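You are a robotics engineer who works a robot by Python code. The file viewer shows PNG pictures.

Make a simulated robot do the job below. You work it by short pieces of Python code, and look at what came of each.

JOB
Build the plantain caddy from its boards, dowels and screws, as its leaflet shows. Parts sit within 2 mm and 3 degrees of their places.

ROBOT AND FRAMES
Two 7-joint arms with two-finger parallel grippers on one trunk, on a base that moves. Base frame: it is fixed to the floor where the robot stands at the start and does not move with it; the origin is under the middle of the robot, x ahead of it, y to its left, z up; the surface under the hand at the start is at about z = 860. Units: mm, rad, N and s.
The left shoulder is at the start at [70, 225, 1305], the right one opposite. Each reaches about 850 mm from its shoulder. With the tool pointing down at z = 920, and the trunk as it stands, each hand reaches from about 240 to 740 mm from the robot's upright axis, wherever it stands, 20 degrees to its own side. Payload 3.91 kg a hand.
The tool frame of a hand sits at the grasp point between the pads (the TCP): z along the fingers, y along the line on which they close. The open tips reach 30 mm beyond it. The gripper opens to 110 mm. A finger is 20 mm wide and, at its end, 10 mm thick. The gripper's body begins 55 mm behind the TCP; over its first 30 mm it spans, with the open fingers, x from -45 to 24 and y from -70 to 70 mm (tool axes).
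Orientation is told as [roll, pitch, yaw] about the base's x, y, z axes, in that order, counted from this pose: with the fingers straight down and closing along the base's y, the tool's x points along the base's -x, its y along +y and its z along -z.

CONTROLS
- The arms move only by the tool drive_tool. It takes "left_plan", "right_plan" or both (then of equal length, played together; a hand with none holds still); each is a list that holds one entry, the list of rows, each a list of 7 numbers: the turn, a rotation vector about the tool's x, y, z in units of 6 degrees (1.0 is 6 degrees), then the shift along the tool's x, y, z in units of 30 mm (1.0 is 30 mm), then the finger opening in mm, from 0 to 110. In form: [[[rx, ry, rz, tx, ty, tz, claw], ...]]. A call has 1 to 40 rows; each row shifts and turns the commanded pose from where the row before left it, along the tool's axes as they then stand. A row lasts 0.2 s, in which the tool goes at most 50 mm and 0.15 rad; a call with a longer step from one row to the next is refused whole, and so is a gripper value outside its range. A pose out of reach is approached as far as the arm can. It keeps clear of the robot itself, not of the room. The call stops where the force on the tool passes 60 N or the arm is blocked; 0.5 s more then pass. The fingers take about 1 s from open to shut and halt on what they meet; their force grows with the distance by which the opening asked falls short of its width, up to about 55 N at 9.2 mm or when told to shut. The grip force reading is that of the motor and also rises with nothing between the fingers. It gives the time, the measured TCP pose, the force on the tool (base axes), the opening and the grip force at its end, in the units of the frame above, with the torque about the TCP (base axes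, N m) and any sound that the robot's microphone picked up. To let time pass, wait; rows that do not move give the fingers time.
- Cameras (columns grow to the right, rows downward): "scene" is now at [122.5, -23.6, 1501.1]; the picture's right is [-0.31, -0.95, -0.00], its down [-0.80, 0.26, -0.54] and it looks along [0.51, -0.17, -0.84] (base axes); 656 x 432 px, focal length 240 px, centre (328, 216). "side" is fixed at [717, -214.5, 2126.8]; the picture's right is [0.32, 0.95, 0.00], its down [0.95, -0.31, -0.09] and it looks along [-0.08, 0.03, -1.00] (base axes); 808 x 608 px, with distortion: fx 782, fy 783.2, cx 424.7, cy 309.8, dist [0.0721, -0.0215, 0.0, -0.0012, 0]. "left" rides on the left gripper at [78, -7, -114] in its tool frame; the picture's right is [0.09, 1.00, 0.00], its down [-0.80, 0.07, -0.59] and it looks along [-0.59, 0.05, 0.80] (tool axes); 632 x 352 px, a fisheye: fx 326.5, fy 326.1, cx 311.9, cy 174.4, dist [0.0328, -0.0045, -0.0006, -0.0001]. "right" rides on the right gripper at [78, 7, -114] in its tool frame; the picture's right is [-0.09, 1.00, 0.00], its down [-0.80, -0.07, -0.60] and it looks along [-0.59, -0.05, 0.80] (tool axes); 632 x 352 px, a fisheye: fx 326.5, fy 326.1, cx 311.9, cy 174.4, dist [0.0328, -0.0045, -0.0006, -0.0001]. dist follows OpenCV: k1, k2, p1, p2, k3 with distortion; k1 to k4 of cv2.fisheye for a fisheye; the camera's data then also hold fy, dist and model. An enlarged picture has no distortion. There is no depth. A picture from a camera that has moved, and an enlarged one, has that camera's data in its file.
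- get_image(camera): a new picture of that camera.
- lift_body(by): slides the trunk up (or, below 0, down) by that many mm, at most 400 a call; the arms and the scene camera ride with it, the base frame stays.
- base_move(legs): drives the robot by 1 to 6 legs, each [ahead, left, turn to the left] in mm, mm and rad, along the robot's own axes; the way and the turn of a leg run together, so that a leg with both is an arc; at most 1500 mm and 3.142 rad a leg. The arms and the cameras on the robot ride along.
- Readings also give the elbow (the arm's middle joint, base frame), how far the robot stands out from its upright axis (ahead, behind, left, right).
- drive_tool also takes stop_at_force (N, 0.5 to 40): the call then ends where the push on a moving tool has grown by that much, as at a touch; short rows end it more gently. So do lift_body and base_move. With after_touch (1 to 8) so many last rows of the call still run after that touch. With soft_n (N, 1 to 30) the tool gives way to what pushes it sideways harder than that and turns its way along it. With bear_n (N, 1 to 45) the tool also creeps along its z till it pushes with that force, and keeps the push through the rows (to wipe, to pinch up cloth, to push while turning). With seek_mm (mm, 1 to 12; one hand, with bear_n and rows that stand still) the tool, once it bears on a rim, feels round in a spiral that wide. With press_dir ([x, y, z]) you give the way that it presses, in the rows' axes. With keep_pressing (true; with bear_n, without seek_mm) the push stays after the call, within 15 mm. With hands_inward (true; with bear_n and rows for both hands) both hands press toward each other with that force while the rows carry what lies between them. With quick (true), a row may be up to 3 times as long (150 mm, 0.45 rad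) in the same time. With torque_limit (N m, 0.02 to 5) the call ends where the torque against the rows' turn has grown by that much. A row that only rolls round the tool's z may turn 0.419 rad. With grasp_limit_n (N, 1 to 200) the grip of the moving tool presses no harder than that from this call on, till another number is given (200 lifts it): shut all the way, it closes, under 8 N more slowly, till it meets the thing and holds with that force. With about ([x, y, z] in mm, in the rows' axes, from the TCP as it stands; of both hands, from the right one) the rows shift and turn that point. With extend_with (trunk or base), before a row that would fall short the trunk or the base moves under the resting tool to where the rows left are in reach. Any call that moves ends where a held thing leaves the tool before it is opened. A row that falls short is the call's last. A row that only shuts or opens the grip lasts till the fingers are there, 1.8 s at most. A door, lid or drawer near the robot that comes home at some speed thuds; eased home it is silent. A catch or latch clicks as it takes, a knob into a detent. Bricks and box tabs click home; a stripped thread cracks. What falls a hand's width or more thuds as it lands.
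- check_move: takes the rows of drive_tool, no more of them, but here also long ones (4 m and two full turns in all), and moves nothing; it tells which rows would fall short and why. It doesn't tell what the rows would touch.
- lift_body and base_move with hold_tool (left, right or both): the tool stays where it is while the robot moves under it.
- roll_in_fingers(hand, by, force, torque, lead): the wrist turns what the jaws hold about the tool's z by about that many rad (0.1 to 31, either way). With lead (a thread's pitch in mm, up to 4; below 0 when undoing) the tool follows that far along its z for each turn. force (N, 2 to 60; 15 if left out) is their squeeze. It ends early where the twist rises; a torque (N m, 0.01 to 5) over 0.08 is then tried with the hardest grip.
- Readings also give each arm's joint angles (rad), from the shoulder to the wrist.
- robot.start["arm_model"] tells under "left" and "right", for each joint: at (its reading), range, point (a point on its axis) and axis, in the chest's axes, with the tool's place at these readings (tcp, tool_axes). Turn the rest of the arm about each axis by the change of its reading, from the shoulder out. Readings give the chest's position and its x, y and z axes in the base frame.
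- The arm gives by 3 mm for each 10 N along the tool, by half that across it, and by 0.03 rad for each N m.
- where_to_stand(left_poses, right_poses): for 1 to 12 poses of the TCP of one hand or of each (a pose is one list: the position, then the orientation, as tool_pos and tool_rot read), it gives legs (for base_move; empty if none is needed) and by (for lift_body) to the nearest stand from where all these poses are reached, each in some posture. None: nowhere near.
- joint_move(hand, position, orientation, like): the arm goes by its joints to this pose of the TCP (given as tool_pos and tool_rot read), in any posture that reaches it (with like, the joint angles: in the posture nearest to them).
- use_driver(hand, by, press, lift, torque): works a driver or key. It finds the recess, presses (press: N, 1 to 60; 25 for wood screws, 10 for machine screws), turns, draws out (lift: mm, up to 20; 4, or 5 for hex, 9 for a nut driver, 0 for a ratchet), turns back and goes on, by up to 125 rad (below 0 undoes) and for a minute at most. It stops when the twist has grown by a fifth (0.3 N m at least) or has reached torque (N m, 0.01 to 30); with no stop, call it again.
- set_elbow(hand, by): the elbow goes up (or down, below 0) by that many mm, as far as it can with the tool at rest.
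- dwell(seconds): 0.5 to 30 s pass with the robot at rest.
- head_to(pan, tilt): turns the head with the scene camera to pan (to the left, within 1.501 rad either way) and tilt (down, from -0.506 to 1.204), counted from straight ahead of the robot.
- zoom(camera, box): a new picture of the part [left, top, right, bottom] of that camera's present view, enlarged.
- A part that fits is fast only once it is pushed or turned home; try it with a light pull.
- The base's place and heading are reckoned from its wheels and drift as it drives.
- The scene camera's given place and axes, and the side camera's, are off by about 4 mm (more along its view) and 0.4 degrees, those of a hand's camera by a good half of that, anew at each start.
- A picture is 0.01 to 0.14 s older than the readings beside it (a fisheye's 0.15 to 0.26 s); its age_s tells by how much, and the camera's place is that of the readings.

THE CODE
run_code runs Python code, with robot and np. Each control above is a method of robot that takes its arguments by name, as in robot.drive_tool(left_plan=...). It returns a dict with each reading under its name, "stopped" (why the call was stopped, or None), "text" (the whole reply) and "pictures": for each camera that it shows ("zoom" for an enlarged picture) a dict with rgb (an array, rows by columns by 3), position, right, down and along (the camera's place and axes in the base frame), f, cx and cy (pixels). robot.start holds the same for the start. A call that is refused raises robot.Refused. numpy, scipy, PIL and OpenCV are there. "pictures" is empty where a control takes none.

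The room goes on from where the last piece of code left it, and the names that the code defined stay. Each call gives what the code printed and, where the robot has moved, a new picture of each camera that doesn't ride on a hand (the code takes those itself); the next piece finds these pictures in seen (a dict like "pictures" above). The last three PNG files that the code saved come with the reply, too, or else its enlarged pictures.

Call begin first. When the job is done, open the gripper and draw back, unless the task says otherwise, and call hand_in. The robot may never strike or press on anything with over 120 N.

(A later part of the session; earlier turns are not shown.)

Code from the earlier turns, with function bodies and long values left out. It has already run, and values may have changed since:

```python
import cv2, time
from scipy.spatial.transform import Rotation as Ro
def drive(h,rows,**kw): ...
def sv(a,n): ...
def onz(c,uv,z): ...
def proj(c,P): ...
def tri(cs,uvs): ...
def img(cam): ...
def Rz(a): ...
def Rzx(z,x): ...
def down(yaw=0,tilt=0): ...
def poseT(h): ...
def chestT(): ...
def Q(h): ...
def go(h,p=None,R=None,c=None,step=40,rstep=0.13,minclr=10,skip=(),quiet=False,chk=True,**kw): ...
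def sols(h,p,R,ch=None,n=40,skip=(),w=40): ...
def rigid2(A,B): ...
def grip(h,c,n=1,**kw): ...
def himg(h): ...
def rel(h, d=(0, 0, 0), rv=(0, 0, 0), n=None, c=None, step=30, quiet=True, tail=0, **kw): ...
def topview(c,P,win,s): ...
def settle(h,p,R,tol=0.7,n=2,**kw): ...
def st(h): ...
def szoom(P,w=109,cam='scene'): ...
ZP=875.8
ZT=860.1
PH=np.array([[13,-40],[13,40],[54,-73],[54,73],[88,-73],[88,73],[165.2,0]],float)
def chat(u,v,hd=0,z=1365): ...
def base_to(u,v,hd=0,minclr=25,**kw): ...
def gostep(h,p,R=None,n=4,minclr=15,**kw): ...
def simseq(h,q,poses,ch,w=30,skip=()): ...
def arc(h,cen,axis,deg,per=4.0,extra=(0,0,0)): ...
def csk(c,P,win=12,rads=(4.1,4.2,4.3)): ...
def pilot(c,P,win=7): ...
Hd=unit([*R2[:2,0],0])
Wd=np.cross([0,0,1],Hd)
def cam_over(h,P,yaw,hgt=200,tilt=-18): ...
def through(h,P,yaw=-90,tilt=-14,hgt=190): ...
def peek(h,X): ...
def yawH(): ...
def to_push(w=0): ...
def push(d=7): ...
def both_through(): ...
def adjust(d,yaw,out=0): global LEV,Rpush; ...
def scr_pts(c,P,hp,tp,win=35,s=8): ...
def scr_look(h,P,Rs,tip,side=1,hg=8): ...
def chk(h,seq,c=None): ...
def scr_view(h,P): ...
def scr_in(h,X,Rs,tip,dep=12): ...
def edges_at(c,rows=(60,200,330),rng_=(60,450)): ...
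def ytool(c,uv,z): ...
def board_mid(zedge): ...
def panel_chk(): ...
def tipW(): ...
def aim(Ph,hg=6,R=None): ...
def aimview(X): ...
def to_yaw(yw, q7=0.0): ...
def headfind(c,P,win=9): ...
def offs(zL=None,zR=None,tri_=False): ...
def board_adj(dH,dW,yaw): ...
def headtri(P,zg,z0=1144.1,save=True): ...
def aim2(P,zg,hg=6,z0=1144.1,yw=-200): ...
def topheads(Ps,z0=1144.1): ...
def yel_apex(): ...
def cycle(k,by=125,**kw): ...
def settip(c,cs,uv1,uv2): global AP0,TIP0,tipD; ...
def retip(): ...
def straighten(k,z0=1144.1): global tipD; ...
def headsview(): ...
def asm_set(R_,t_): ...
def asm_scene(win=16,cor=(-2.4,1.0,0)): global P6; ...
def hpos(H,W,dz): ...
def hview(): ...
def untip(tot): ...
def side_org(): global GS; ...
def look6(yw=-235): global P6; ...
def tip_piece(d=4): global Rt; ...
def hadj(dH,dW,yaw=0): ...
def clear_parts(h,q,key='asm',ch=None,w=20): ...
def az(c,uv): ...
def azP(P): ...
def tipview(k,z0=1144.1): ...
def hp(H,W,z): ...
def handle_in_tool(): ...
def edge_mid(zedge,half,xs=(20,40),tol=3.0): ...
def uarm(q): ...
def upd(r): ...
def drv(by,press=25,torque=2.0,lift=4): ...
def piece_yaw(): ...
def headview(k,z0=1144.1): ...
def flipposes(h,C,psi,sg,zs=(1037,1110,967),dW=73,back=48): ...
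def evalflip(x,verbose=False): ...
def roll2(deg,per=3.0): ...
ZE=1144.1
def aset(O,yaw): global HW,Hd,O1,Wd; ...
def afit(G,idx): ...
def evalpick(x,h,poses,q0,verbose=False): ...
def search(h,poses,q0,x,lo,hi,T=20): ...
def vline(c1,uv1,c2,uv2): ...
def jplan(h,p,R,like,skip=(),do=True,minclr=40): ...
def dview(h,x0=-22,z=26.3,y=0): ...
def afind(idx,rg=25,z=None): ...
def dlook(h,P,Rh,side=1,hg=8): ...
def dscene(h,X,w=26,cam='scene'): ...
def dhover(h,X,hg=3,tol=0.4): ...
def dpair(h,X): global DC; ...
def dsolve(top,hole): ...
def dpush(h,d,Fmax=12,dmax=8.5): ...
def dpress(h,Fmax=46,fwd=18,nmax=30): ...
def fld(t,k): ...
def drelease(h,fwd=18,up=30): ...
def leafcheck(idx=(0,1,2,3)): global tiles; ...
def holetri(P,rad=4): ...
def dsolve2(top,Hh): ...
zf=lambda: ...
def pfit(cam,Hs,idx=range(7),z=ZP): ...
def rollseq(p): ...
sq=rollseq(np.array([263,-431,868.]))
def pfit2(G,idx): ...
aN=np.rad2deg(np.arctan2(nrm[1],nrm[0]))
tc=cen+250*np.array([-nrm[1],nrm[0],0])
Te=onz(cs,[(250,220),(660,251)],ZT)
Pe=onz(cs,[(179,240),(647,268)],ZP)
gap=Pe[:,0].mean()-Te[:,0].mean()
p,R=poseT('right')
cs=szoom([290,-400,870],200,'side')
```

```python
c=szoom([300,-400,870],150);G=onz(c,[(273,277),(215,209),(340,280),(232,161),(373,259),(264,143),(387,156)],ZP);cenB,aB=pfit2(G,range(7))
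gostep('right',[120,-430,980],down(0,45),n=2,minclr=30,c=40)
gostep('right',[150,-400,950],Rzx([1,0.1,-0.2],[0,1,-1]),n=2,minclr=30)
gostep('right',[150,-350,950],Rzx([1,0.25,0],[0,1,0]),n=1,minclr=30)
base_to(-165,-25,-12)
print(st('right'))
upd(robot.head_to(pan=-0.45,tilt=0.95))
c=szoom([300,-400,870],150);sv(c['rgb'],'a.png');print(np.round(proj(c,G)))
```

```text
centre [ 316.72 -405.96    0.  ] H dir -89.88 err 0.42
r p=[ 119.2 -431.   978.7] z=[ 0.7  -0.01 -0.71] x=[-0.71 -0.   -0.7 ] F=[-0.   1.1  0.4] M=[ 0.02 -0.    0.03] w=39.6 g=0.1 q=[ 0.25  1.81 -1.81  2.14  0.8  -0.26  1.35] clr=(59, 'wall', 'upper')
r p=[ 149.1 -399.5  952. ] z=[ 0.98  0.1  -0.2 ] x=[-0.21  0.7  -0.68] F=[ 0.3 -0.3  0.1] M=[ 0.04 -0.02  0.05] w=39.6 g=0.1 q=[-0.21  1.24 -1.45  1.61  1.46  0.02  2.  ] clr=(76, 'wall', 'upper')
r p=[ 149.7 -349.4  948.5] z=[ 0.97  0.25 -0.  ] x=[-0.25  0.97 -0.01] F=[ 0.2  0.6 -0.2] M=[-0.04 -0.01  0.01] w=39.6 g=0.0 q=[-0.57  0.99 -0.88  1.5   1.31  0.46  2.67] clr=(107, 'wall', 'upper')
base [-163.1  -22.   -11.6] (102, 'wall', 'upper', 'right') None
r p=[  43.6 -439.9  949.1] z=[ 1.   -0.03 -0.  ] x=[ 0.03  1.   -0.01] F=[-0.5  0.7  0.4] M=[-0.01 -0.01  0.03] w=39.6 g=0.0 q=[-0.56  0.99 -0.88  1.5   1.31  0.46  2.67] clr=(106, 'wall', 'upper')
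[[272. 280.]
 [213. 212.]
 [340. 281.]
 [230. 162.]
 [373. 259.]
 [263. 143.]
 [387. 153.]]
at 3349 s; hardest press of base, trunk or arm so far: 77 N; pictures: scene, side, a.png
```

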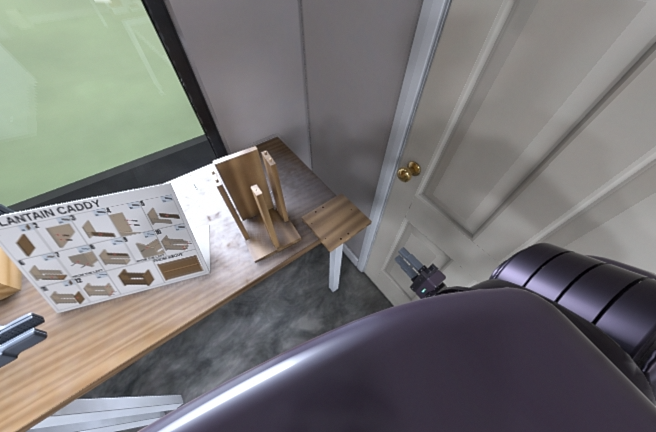

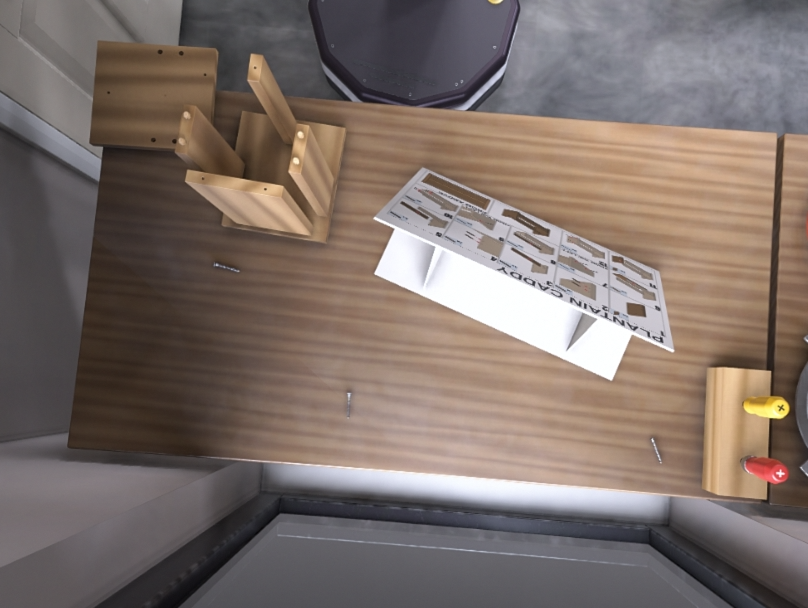

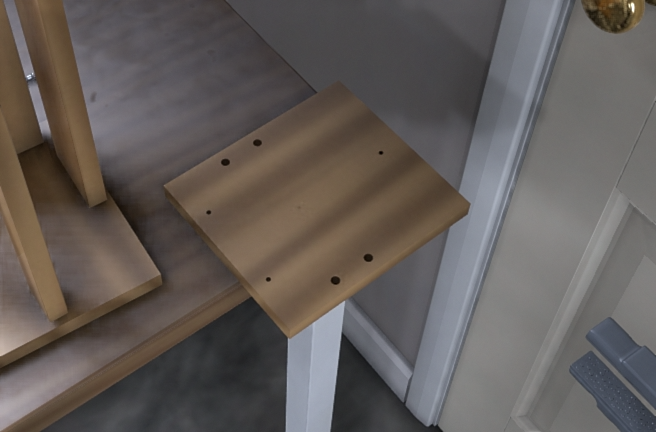

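```python
G=onz(c,[(268,279),(208,212),(335,281),(225,162),(368,258),(257,143),(381,153)],ZP);cenB,aB=pfit2(G,range(7))
Hb=Rz(aB)@[1,0,0];Wb=Rz(aB)@[0,1,0];print(Hb,Wb)
Rp=Rzx(Wb,-Hb);pP=cenB+(121-93.8)*Hb-(85.3-24)*Wb+[0,0,868]
upd(robot.lift_body(by=-35))
print(chk('right',[(pP-95*Wb,Rp),(pP,Rp)]))
gostep('right',pP-95*Wb,Rp,n=2,minclr=20);settle('right',pP-95*Wb,Rp)
c=himg('right');im=c['rgb'].copy()
for H in(-1.4,40,80,121,160,189):
    for z in(ZT,ZP): cv2.circle(im,tuple(np.int32(proj(c,cenB+(H-93.8)*Hb-85.3*Wb+[0,0,z]))),1,(255,0,0),-1)
sv(cv2.resize(im,None,fx=2,fy=2),'a.png')
```

```text
centre [ 319.66 -402.81    0.  ] H dir -89.52 err 0.55
[ 0.01 -1.    0.  ] [1.   0.01 0.  ]
(7, 'every row is in reach')
r p=[ 163.3 -431.9  866.4] z=[1.   0.   0.01] x=[-0.  1. -0.] F=[-0.   0.1 -0.4] M=[-0.02  0.    0.01] w=39.6 g=0.1 q=[-0.26  0.78 -0.83  1.28  0.97  0.51  2.58] clr=(138, 'wall', 'upper')
at 3354 s; hardest press of base, trunk or arm so far: 77 N; pictures: scene, side, a.png
```

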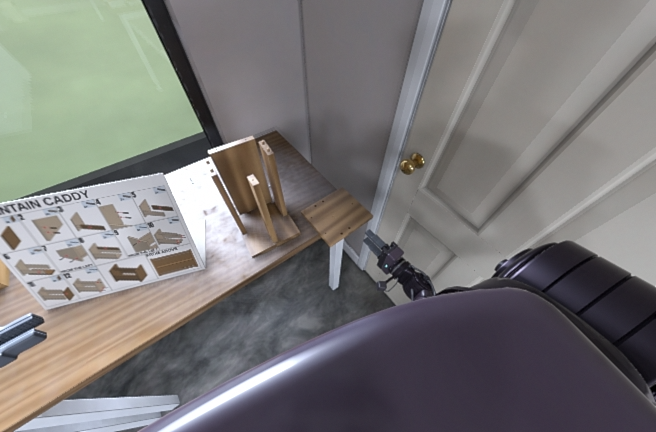

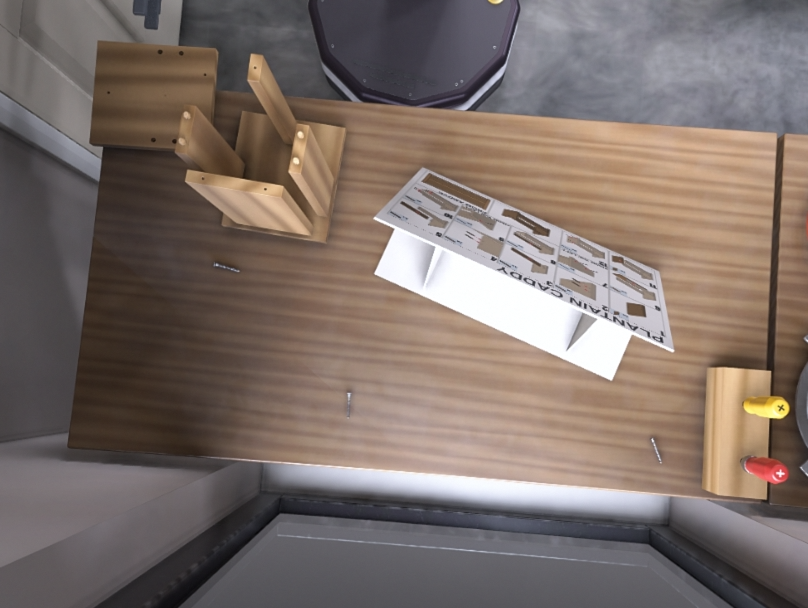

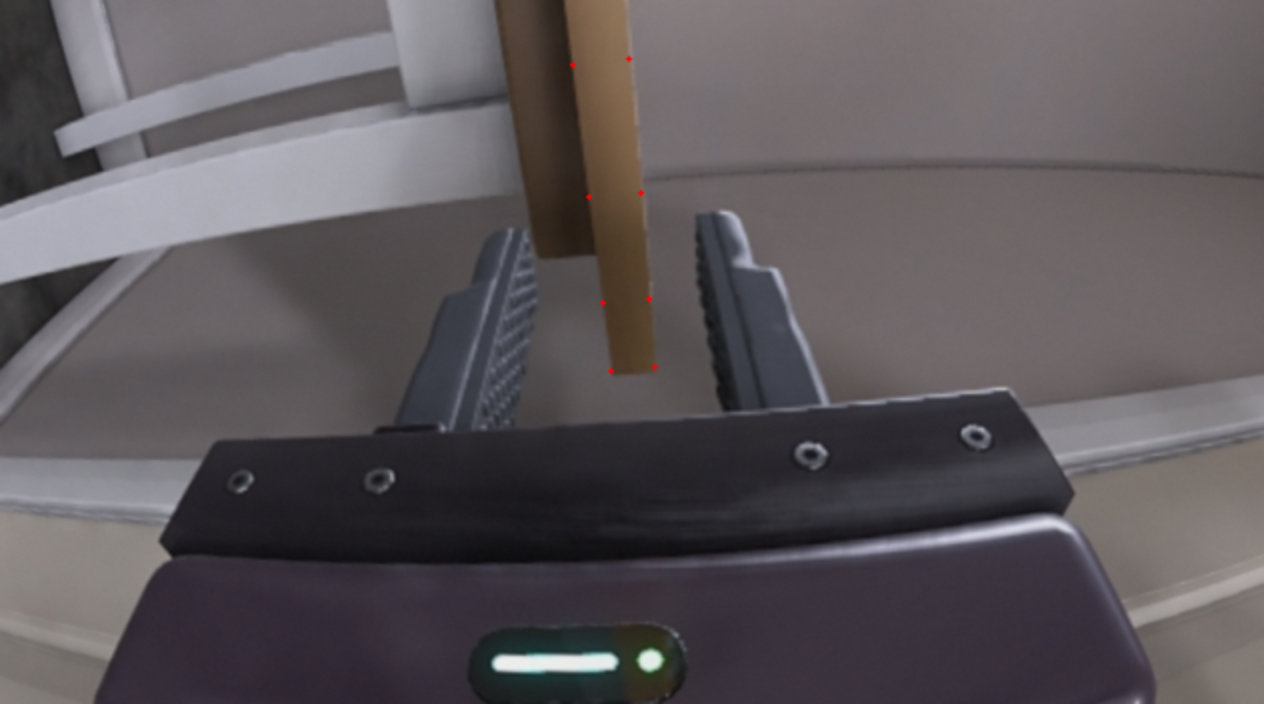

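```python
rel('right',60*Wb,step=15,tail=1);settle('right',pP-35*Wb,Rp)
r=rel('right',34*Wb,n=8,stop_at_force=3);print(st('right'))
grip('right',0);grip('right',0,n=2);print(st('right'))
rel('right',[0,0,25],n=6,tail=3);print(st('right'))
sv(szoom([300,-400,890],150)['rgb'],'a.png')
sv(cv2.resize(img('right')['rgb'],None,fx=2,fy=2),'z1.png')
```

```text
r p=[ 257.1 -429.6  869.3] z=[ 1.    0.   -0.01] x=[-0.  1. -0.] F=[ 0.4  0.2 -1.2] M=[0.01 0.03 0.02] w=39.6 g=0.0 q=[-0.03  0.69 -0.85  1.17  0.8   0.45  2.54] clr=(96, 'table', 'body')
r p=[ 256.7 -428.8  868.8] z=[ 1.  0. -0.] x=[-0.  1.  0.] F=[0.4 0.3 0.2] M=[-0.04 -0.14  0.01] w=15.6 g=54.9 q=[-0.03  0.69 -0.85  1.17  0.8   0.45  2.54] clr=(96, 'table', 'body')
r p=[ 257.3 -429.7  892.3] z=[ 1.  0. -0.] x=[-0.  1.  0.] F=[ 0.3  0.5 -4. ] M=[-0.08  0.21  0.02] w=15.6 g=54.9 q=[-0.06  0.77 -0.84  1.3   0.79  0.38  2.52] clr=(99, 'table', 'body')
at 3362 s; hardest press of base, trunk or arm so far: 77 N; pictures: scene, side, a.png, z1.png
```

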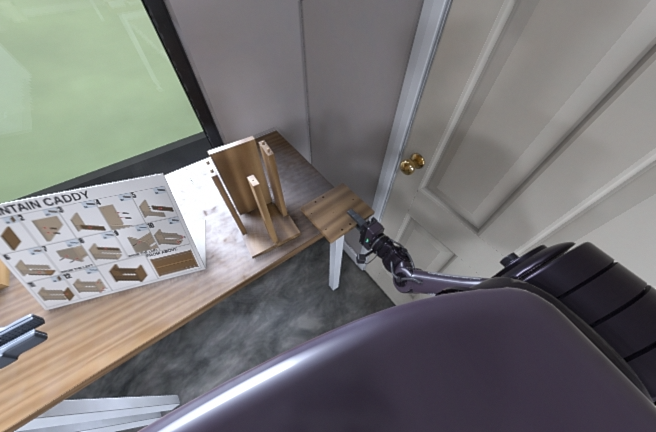

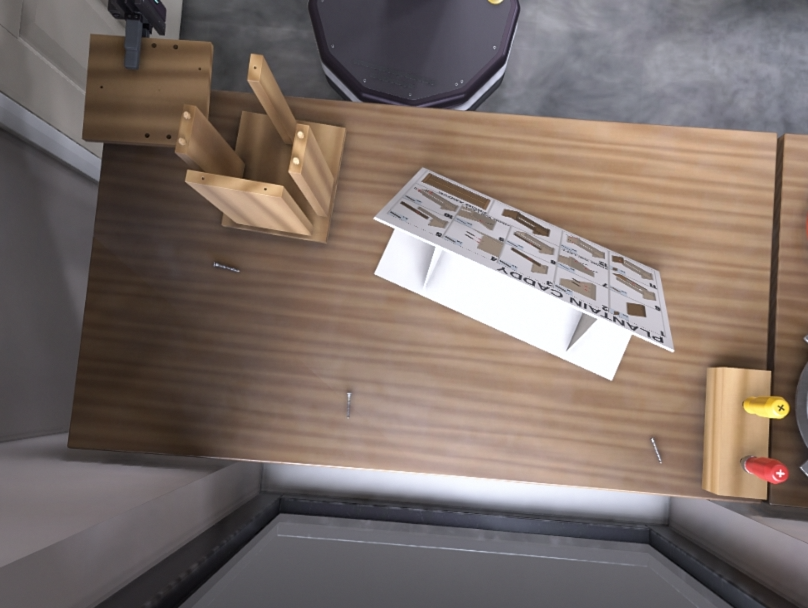

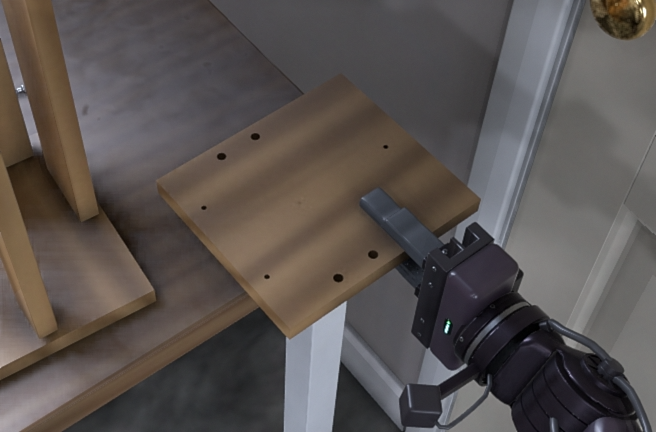

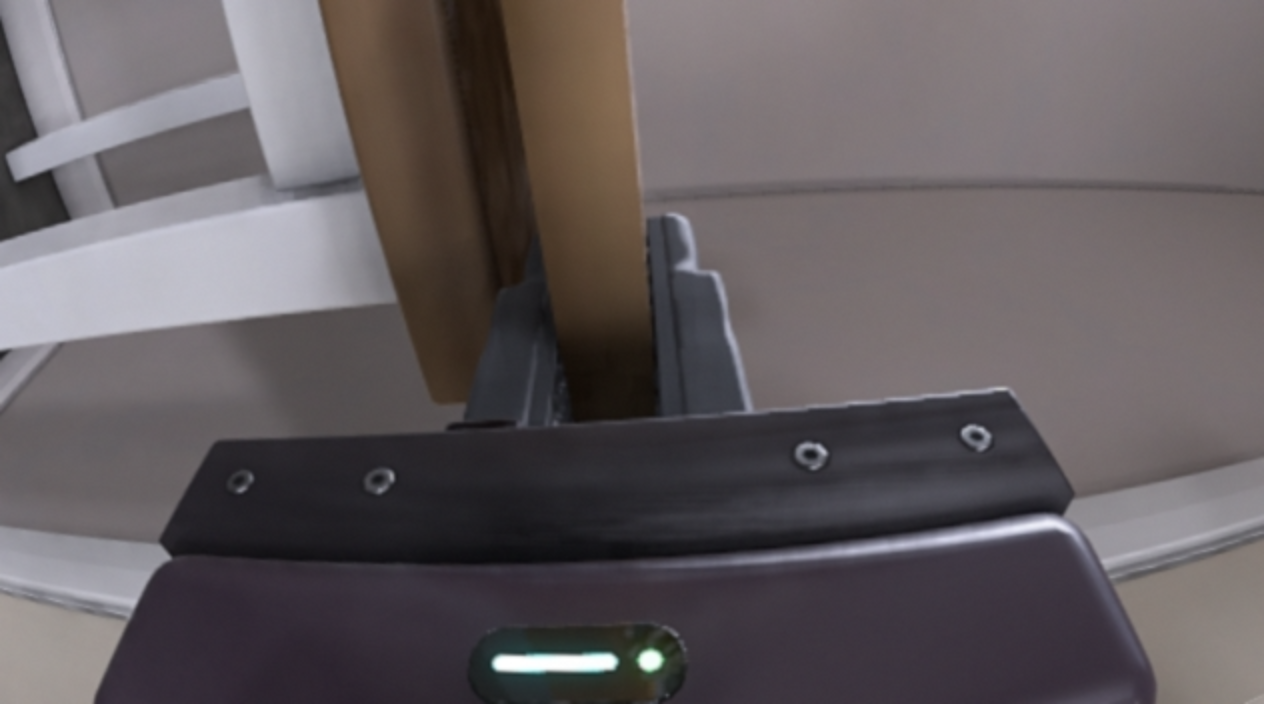

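```python
Rt=Ro.from_rotvec([0,np.deg2rad(30),0]).as_matrix()@Rp;pT=np.array([285,-437,1090.])
seq=[(np.array([260,-435,1000.]),Rp),(pT,Rt)]+[(pT,Rt@Rz(-a)) for a in(60,120,180)]
print(simseq('right',Q('right'),seq,chestT(),16));print(chk('right',seq))
go('right',*seq[0],step=20);go('right',*seq[1],step=20,rstep=0.07)
sv(cv2.resize(img('right')['rgb'],None,fx=2,fy=2),'z1.png')
```

```text
(array([-0.14,  1.52, -0.35,  2.11, -0.05, -0.37, -0.12]), np.float64(0.0), (29, 'wall', 'upper'), np.float64(0.04))
(35, 'every row is in reach')
r p=[ 258.6 -434.1 1000.8] z=[1.   0.01 0.  ] x=[-0.01  1.   -0.  ] F=[ 0.   0.4 -3.8] M=[-0.12  0.21  0.01] w=15.6 g=54.5 q=[-0.14  1.08 -0.79  1.73  0.79  0.14  2.52] clr=(74, 'wall', 'upper')
r p=[ 286.4 -439.  1091.8] z=[ 0.87  0.02 -0.5 ] x=[-0.02  1.    0.  ] F=[-0.1 -0.5 -3.9] M=[-0.09  0.16  0.  ] w=15.6 g=54.6 q=[-0.39  1.52 -0.11  2.12 -0.04 -0.37  3.  ] clr=(29, 'wall', 'upper')
at 3367 s; hardest press of base, trunk or arm so far: 77 N; pictures: scene, side, z1.png
```

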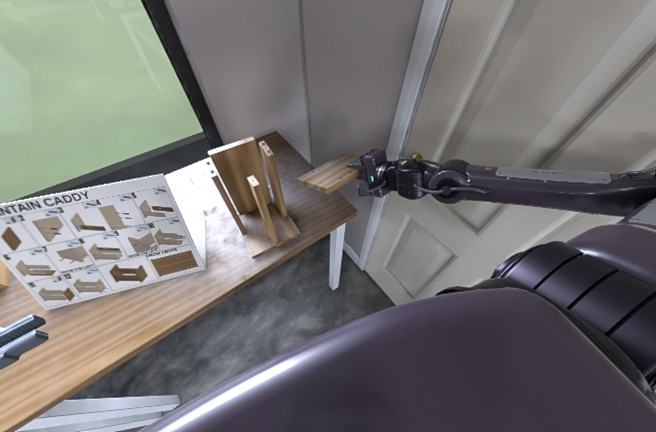

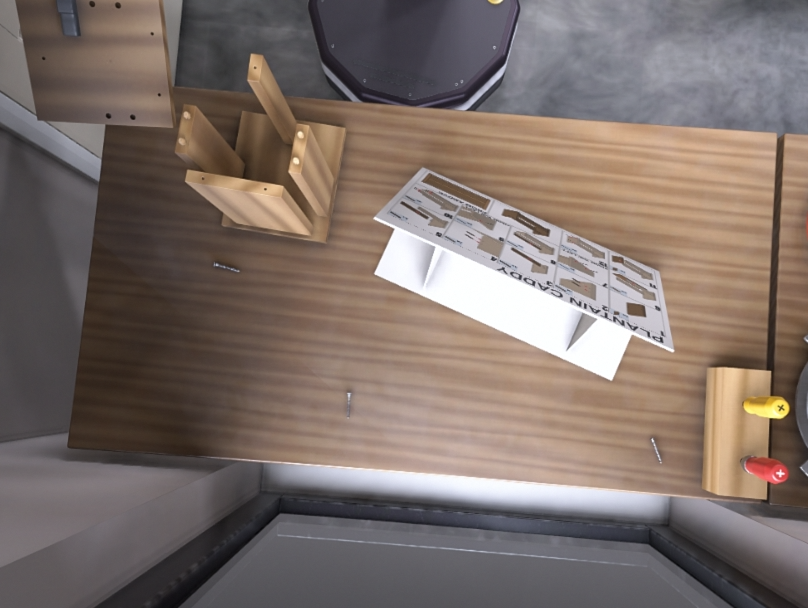

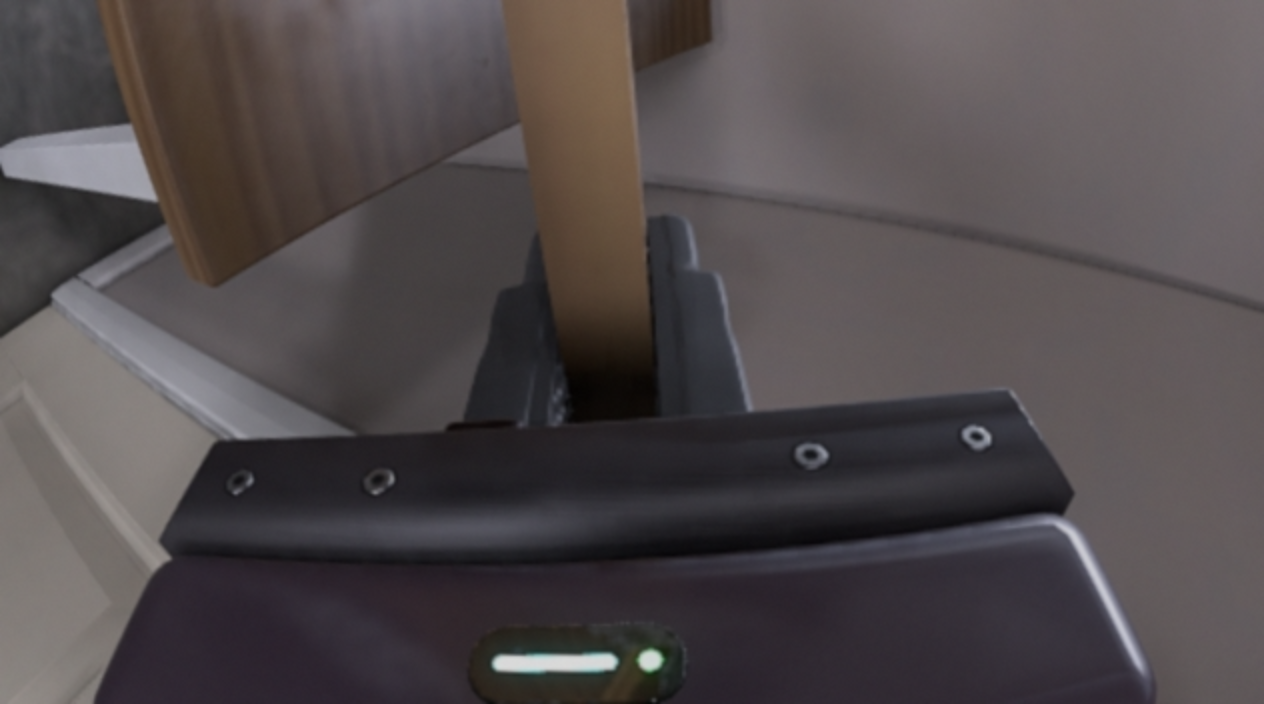

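```python
p,R=poseT('right')
r=drive('right',arc('right',p,R[:,2],-180,per=6,extra=[5,28,10])+[[0,0,0,0,0,0,0.]]*2);print(st('right'))
assert not r['stopped']
sv(cv2.resize(img('right')['rgb'],None,fx=2,fy=2),'z1.png')
R2=Rp@Rz(-180)
print(simseq('right',Q('right'),[(np.array([300,-400,1230.]),R2),(np.array([310,-380,1240.]),Rz(40)@R2)],chestT(),16))
print(chk('right',[(np.array([300,-400,1230.]),R2),(np.array([310,-380,1240.]),Rz(40)@R2)]))
```

```text
r p=[ 291.8 -410.7 1102.3] z=[ 0.87  0.01 -0.5 ] x=[ 0.01 -1.   -0.  ] F=[ 0.3  0.4 -3.8] M=[0.09 0.19 0.03] w=15.6 g=54.7 q=[-0.04  1.46 -0.4   2.17 -0.12 -0.46 -0.14] clr=(30, 'wall', 'upper')
(array([ 0.01,  1.44, -0.29,  1.92,  0.08,  0.55, -0.25]), np.float64(0.0), (27, 'wall', 'upper'), np.float64(0.26))
(11, 'every row is in reach')
at 3373 s; hardest press of base, trunk or arm so far: 77 N; pictures: scene, side, z1.png
```

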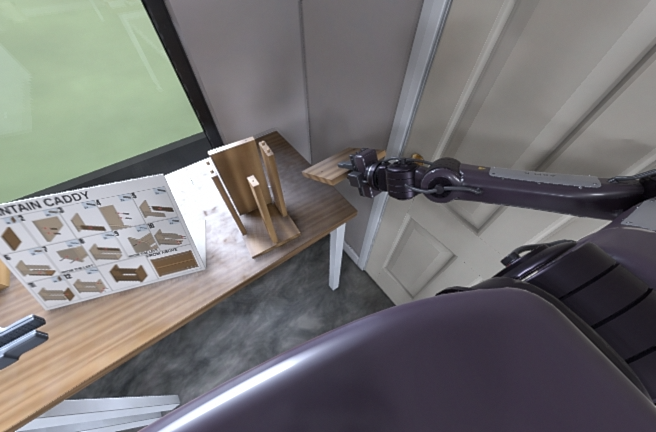

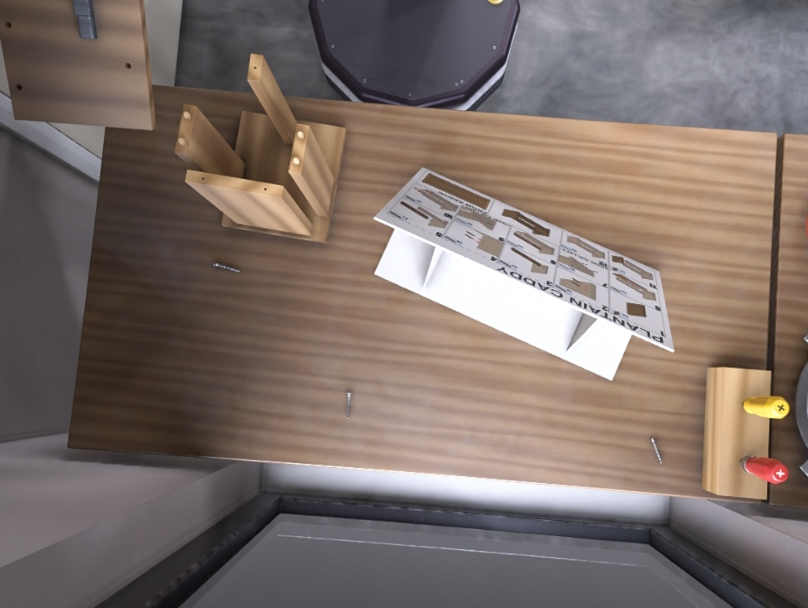

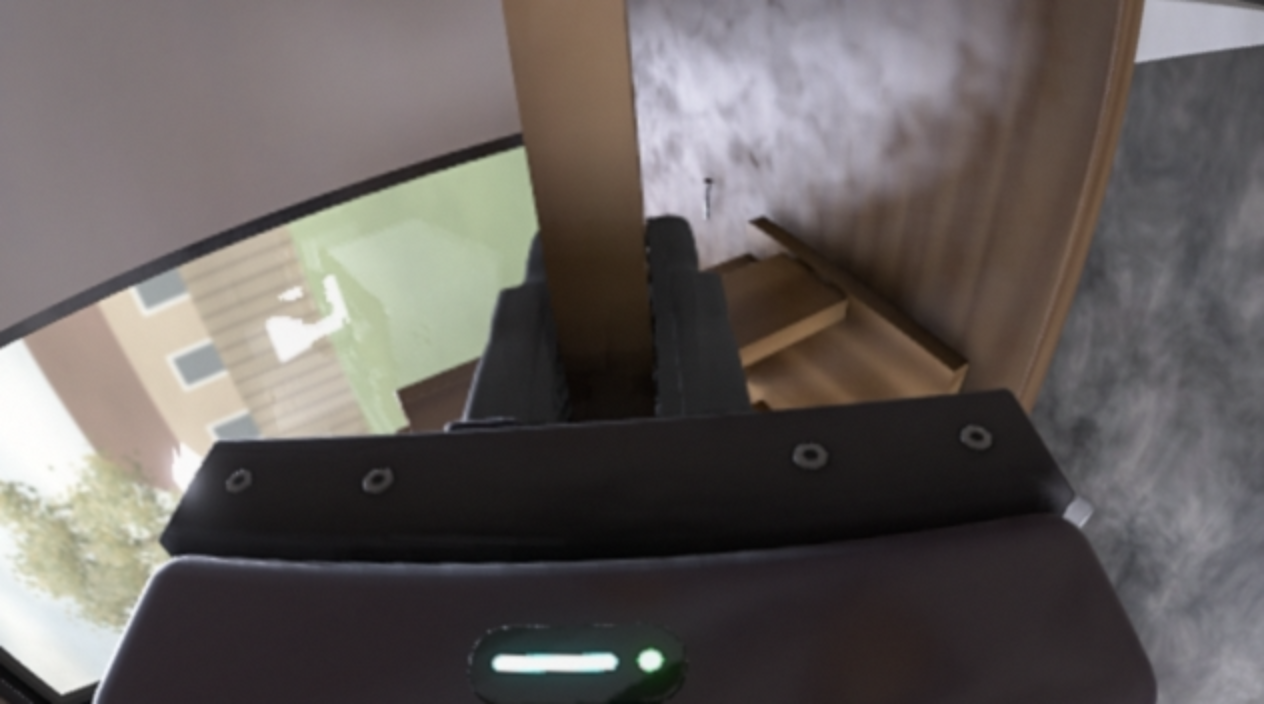

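```python
go('right',[300,-400,1230.],R2,step=20,rstep=0.07)
go('right',[270,-380,1240.],Rz(45)@R2,step=20,rstep=0.08)
upd(robot.lift_body(by=45))
base_to(20,20,-3)
print(st('right'))
upd(robot.head_to(pan=-0.4,tilt=0.8))
sv(szoom(hp(80,0,1200),260)['rgb'],'a.png')
```

```text
r p=[ 300.2 -400.1 1229. ] z=[ 1.  0. -0.] x=[ 0. -1. -0.] F=[ 0.4  0.7 -3.5] M=[ 0.1   0.22 -0.02] w=15.6 g=55.7 q=[-0.12  1.56 -0.45  2.27  0.61 -0.38 -0.39] clr=(28, 'wall', 'upper')
r p=[ 270.1 -380.1 1239.9] z=[0.7  0.71 0.  ] x=[ 0.71 -0.7   0.01] F=[-0.  -0.9 -3.3] M=[-0.09  0.25 -0.01] w=15.6 g=55.2 q=[-0.14  1.75 -0.42  1.97  0.56  0.63 -0.06] clr=(29, 'wall', 'upper')
base [14.3 18.4 -3.2] (30, 'wall', 'upper', 'right') None
r p=[ 499.6 -269.4 1284.1] z=[0.59 0.81 0.  ] x=[ 0.81 -0.59  0.  ] F=[-0.1 -0.8 -3.1] M=[-0.13  0.22  0.04] w=15.6 g=54.9 q=[-0.17  1.77 -0.4   1.97  0.58  0.62 -0.03] clr=(76, 'asm', 'body')
at 3383 s; hardest press of base, trunk or arm so far: 77 N; pictures: scene, side, a.png
```

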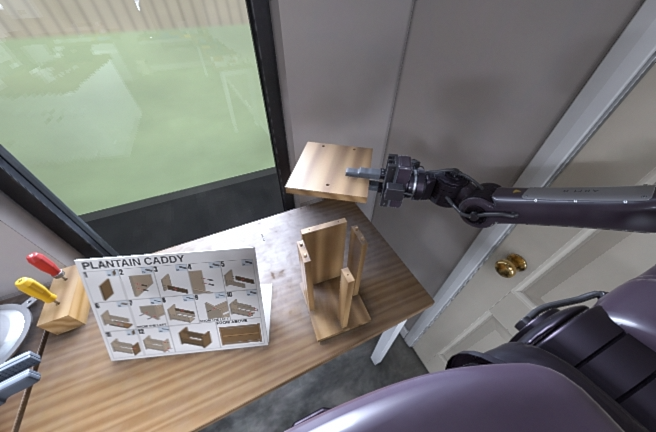

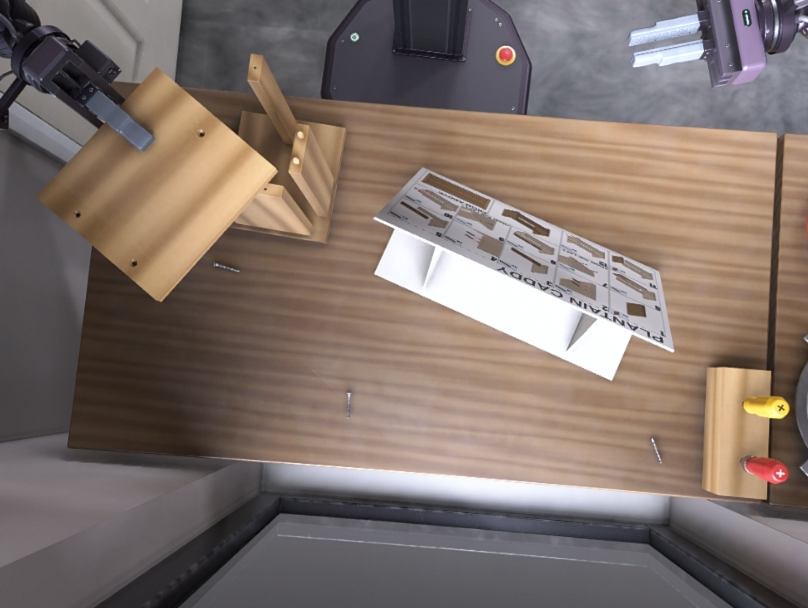

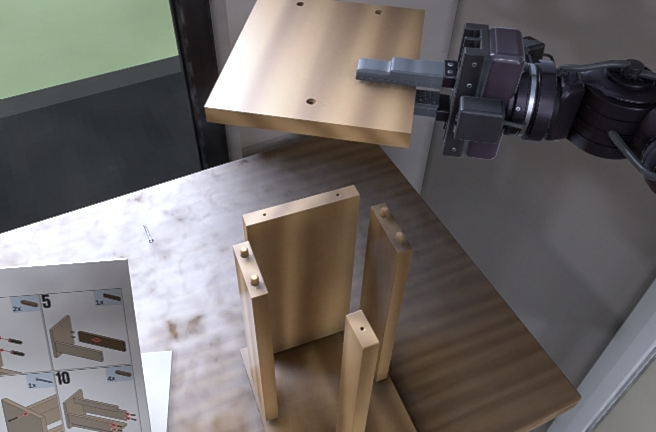

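```python
go('right',[590,-290,1275],Rz(60)@R2,step=20,rstep=0.07)
afind([0,1,6])
def stereo(Ps,rads,win=(6,14),off=None):
    out=[];ims=[];res=[]
    for P in Ps:
        c1=szoom(P,40);x1=csk(c1,P,win[0]+4,rads)
        P2=P+(SOFF if off is None else off);c2=szoom(P2,40,'side');x2=csk(c2,P2,win[1],rads)
        Xp,e=tri([c1,c2],[proj(c1,x1[0]),proj(c2,x2[0])]);out.append(Xp);res.append(x2[0]-x1[0]);ims.append(np.vstack([cv2.resize(x1[3],(220,220)),cv2.resize(x2[3],(220,220))]))
    sv(np.hstack(ims),'z1.png');print('side-scene',np.round(res,2).tolist());return np.array(out)
SOFF=np.array([0,6,0.])
DT=stereo([hp(*PH[i][:2],ZE+9.3) for i in(2,3,4,5)],(2.8,2.95,3.1));print(DT)
```

```text
r p=[ 590.5 -290.8 1274.6] z=[ 0.49  0.87 -0.  ] x=[ 0.87 -0.49  0.  ] F=[-0.2 -0.3 -2.2] M=[-0.11  0.2   0.01] w=15.6 g=55.0 q=[ 0.58  1.17 -0.56  1.51 -0.47  0.87 -0.54] clr=(83, 'asm', 'body')
shift [0.67 1.   0.  ] 0.0 [(np.float64(1.55), np.float64(0.26)), (np.float64(1.71), np.float64(0.14)), (np.float64(1.66), np.float64(0.13))]
O [ 530.24 -193.6  1144.1 ] yaw -5.67 resid(H,W) [[0.12, 0.09], [-0.71, 0.13], [0.58, -0.22]]
side-scene [[8.83, 7.25, 0.0], [4.58, 5.83, 0.0], [-0.75, 8.67, 0.0], [-1.75, 8.75, 0.0]]
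[[ 468.06 -254.79 1145.22]
 [ 480.33 -110.55 1148.68]
 [ 433.46 -252.   1155.16]
 [ 448.14 -107.64 1155.06]]
at 3384 s; hardest press of base, trunk or arm so far: 77 N; pictures: scene, side, z0.png, z1.png
```

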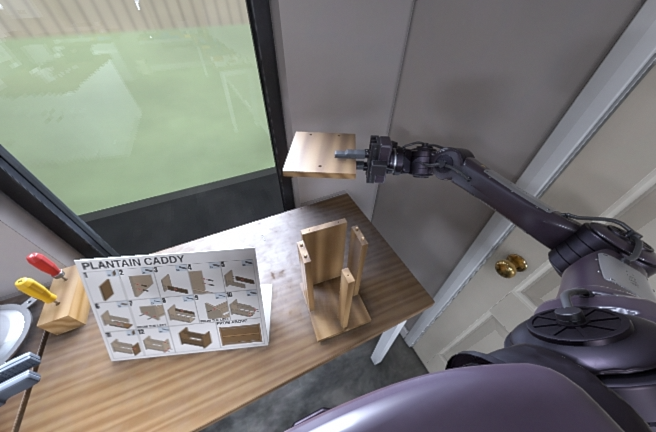

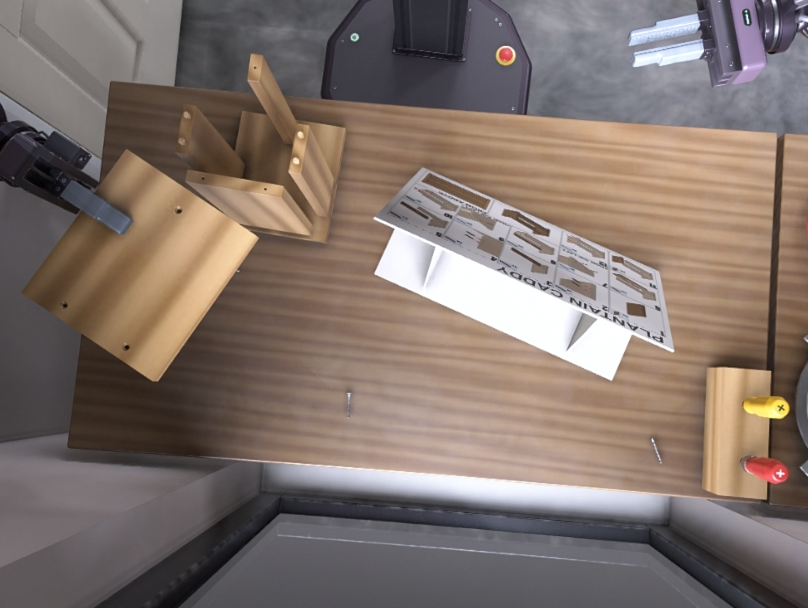

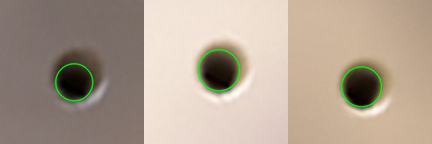

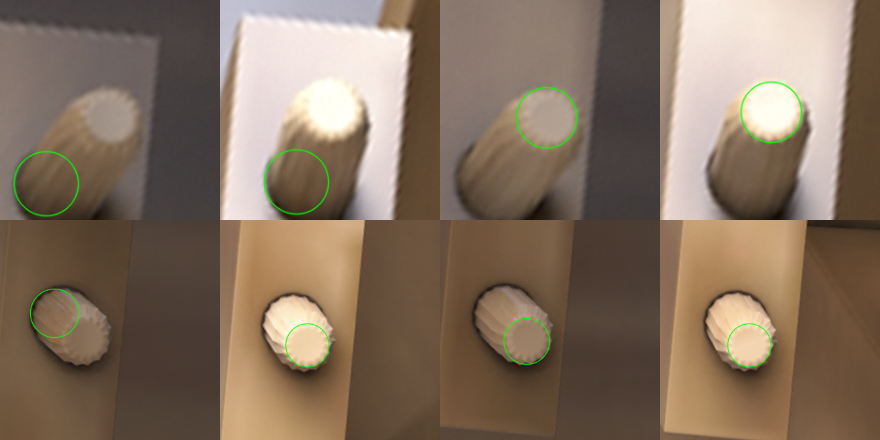

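```python
def ring(c,P,rads,rg=1.5,s=12):
    win=rg+6;im,m,toW,toI=topview(c,P,win,s);g=cv2.GaussianBlur(np.log(im.astype(np.float32)+15),(0,0),1.0)
    gm=np.sqrt((np.gradient(g,axis=0)**2+np.gradient(g,axis=1)**2).sum(2));best_=(-1e9,);N=im.shape[0];a=int(6*s)
    for rad in rads:
        n=int(5*s);yy,xx=np.mgrid[-n:n+1,-n:n+1];k=np.exp(-((np.hypot(xx,yy)-rad*s)/1.2)**2);k/=k.sum()
        sc=cv2.filter2D(np.log(gm+0.004),-1,k.astype(np.float32))[a:N-a,a:N-a];v,u=np.unravel_index(sc.argmax(),sc.shape)
        if sc.max()>best_[0]: best_=(sc.max(),u+a,v+a,rad)
    sc,u,v,rad=best_;im=im.copy();cv2.circle(im,(int(u),int(v)),int(rad*s),(0,255,0),1,cv2.LINE_AA);return toW((u,v)),rad,sc,im
def stereo(Ps,rads,rg=(1.5,2),name='z1.png'):
    out=[];ims=[];res=[]
    for P in Ps:
        c1=szoom(P,40);x1=ring(c1,P,rads,rg[0])
        P2=P+SOFF;c2=szoom(P2,40,'side');x2=ring(c2,P2,rads,rg[1])
        Xp,e=tri([c1,c2],[proj(c1,x1[0]),proj(c2,x2[0])]);out.append(Xp);res.append((x2[0]-x1[0])[:2]);ims.append(np.vstack([cv2.resize(x1[3],(220,220)),cv2.resize(x2[3],(220,220))]))
    sv(np.hstack(ims),name);print('side-scene',np.round(res,2).tolist());return np.array(out)
SOFF=np.array([-1.3,8.7,0])
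DT=stereo([hp(*PH[i][:2],ZE+9.3) for i in(2,3,4,5)],(2.6,2.75,2.9));print(DT)
A=np.c_[-PH[2:6,0],PH[2:6,1]];RD,tD=rigid2(A,DT);print(np.rad2deg(np.arctan2(RD[1,0],RD[0,0])),tD,A@RD[:2,:2].T+tD[:2]-DT[:,:2])
PT=stereo([hp(*PH[i][:2],ZE) for i in(0,1,6)],(2.0,2.15,2.3,2.45),name='z2.png');print(PT)
A=np.c_[-PH[[0,1,6],0],PH[[0,1,6],1]];TGT=np.c_[A@RD[:2,:2].T+tD[:2],np.full(3,DT[:,2].mean()-9.3)];print(TGT,PT-TGT)
```

```text
side-scene [[-1.05, 9.12], [-1.72, 9.2], [-0.72, 8.62], [-1.72, 8.87]]
[[ 467.3  -255.4  1155.26]
 [ 481.82 -110.96 1154.9 ]
 [ 433.57 -252.12 1155.12]
 [ 448.08 -107.75 1155.03]]
-5.724675390660423 [ 528.34 -188.64    0.  ] [[ 0.02 -0.49]
 [ 0.07  0.34]
 [-0.08 -0.38]
 [-0.02  0.53]]
side-scene [[-1.55, 9.7], [-2.55, 9.37], [-1.55, 8.28]]
[[ 511.89 -226.67 1146.03]
 [ 519.83 -147.52 1146.47]
 [ 364.16 -172.91 1146.67]]
[[ 511.41 -227.15 1145.78]
 [ 519.39 -147.55 1145.78]
 [ 363.96 -172.16 1145.78]] [[ 0.48  0.47  0.25]
 [ 0.44  0.02  0.69]
 [ 0.2  -0.75  0.89]]
at 3384 s; hardest press of base, trunk or arm so far: 77 N; pictures: z1.png, z2.png
```

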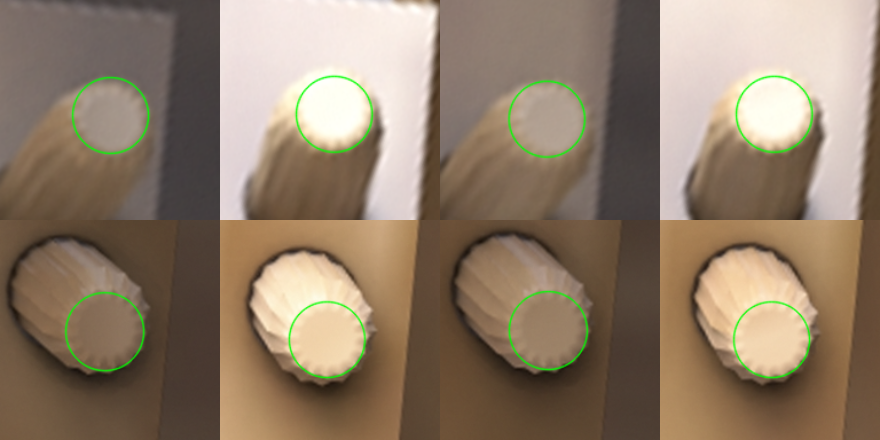

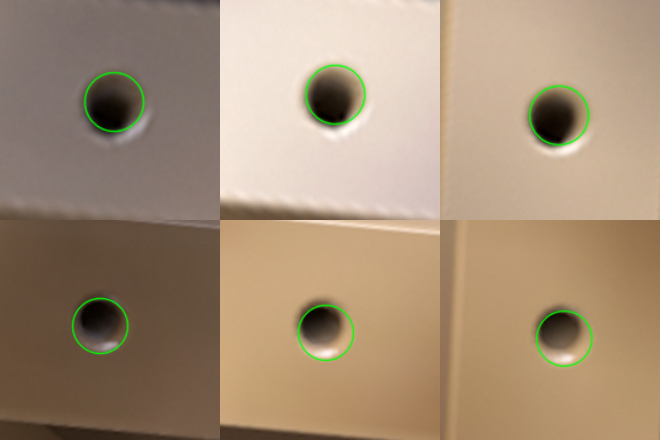

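```python
def sidez(P,w=40):
    c=szoom(np.array(P)+SOFF,w,'side');c['position']=c['position']-SOFF;return c
def stereo(Ps,rads,rg=(1.5,2),name='z1.png'):
    out=[];ims=[];res=[]
    for P in Ps:
        c1=szoom(P,40);x1=ring(c1,P,rads,rg[0]);c2=sidez(P);x2=ring(c2,P,rads,rg[1])
        Xp,e=tri([c1,c2],[proj(c1,x1[0]),proj(c2,x2[0])]);out.append(Xp);res.append(e[0]);ims.append(np.vstack([cv2.resize(x1[3],(220,220)),cv2.resize(x2[3],(220,220))]))
    sv(np.hstack(ims),name);print('ray miss',np.round(res,2).tolist());return np.array(out)
SOFF=np.array([-1.3,8.95,0])
DT=stereo([hp(*PH[i][:2],ZE+9.3) for i in(2,3,4,5)],(2.6,2.75,2.9));print(DT)
A=np.c_[-PH[2:6,0],PH[2:6,1]];RD,tD=rigid2(A,DT);ywD=np.rad2deg(np.arctan2(RD[1,0],RD[0,0]));print(ywD,tD,A@RD[:2,:2].T+tD[:2]-DT[:,:2])
aset(tD,ywD);TGT=np.array([hp(*PH[i][:2],DT[:,2].mean()+16) for i in(0,1,6)]);print(TGT)
Rf=Rzx(Wd,-Hd);pF=hp(121,-85.3+24,ZE+9.3+8)+[-2.5,-1,0]
seq=[(pF+[0,-10,90],Rf),(pF+[0,0,18],Rf),(pF-[0,0,9],Rf)];print(chk('right',seq),simseq('right',Q('right'),seq,chestT(),16,('asm',)))
go('right',*seq[0],step=20,rstep=0.07,skip=('asm',));go('right',*seq[1],step=15,skip=('asm',));settle('right',pF+[0,0,15],Rf)
PB=stereo(TGT+[0,0,15],(4.1,4.2,4.3),rg=(7,7),name='z2.png');print(PB-TGT)
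```

```text
ray miss [0.06, 0.12, 0.07, 0.05]
[[ 469.13 -260.88 1153.16]
 [ 483.17 -115.65 1153.89]
 [ 435.23 -257.66 1152.86]
 [ 449.35 -112.47 1153.83]]
-5.532210836676179 [ 529.89 -193.51    0.  ] [[-0.03 -0.08]
 [ 0.01  0.  ]
 [ 0.03 -0.03]
 [-0.01  0.11]]
[[ 513.09 -232.07 1169.43]
 [ 520.81 -152.44 1169.43]
 [ 365.46 -177.58 1169.43]]
(8, 'every row is in reach') (array([ 0.14,  1.35, -0.6 ,  1.72, -0.48,  1.22, -0.94]), np.float64(0.0), (73, 'wall', 'upper'), np.float64(0.63))
r p=[ 401.5 -254.1 1251.8] z=[0.1  0.99 0.  ] x=[ 0.99 -0.1  -0.01] F=[-0.3 -0.7 -3.5] M=[-0.21  0.1  -0.04] w=15.6 g=55.2 q=[-0.24  1.71 -0.37  1.9   0.46  1.22 -0.16] clr=(58, 'asm', 'body')
r p=[ 401.8 -241.7 1179.9] z=[ 0.1   0.99 -0.  ] x=[ 0.99 -0.1  -0.  ] F=[-0.3  0.5 -3.4] M=[-0.26  0.16 -0.01] w=15.6 g=55.4 q=[-0.02  1.42 -0.43  1.81 -0.36  1.21 -0.8 ] clr=(-8, 'asm', 'fing')
ray miss [0.26, 0.24, 0.28]
[[-2.02 -1.64 13.82]
 [-1.43 -1.56 14.03]
 [-1.37 -0.32 12.68]]
at 3390 s; hardest press of base, trunk or arm so far: 77 N; pictures: scene, side, z1.png, z2.png
```

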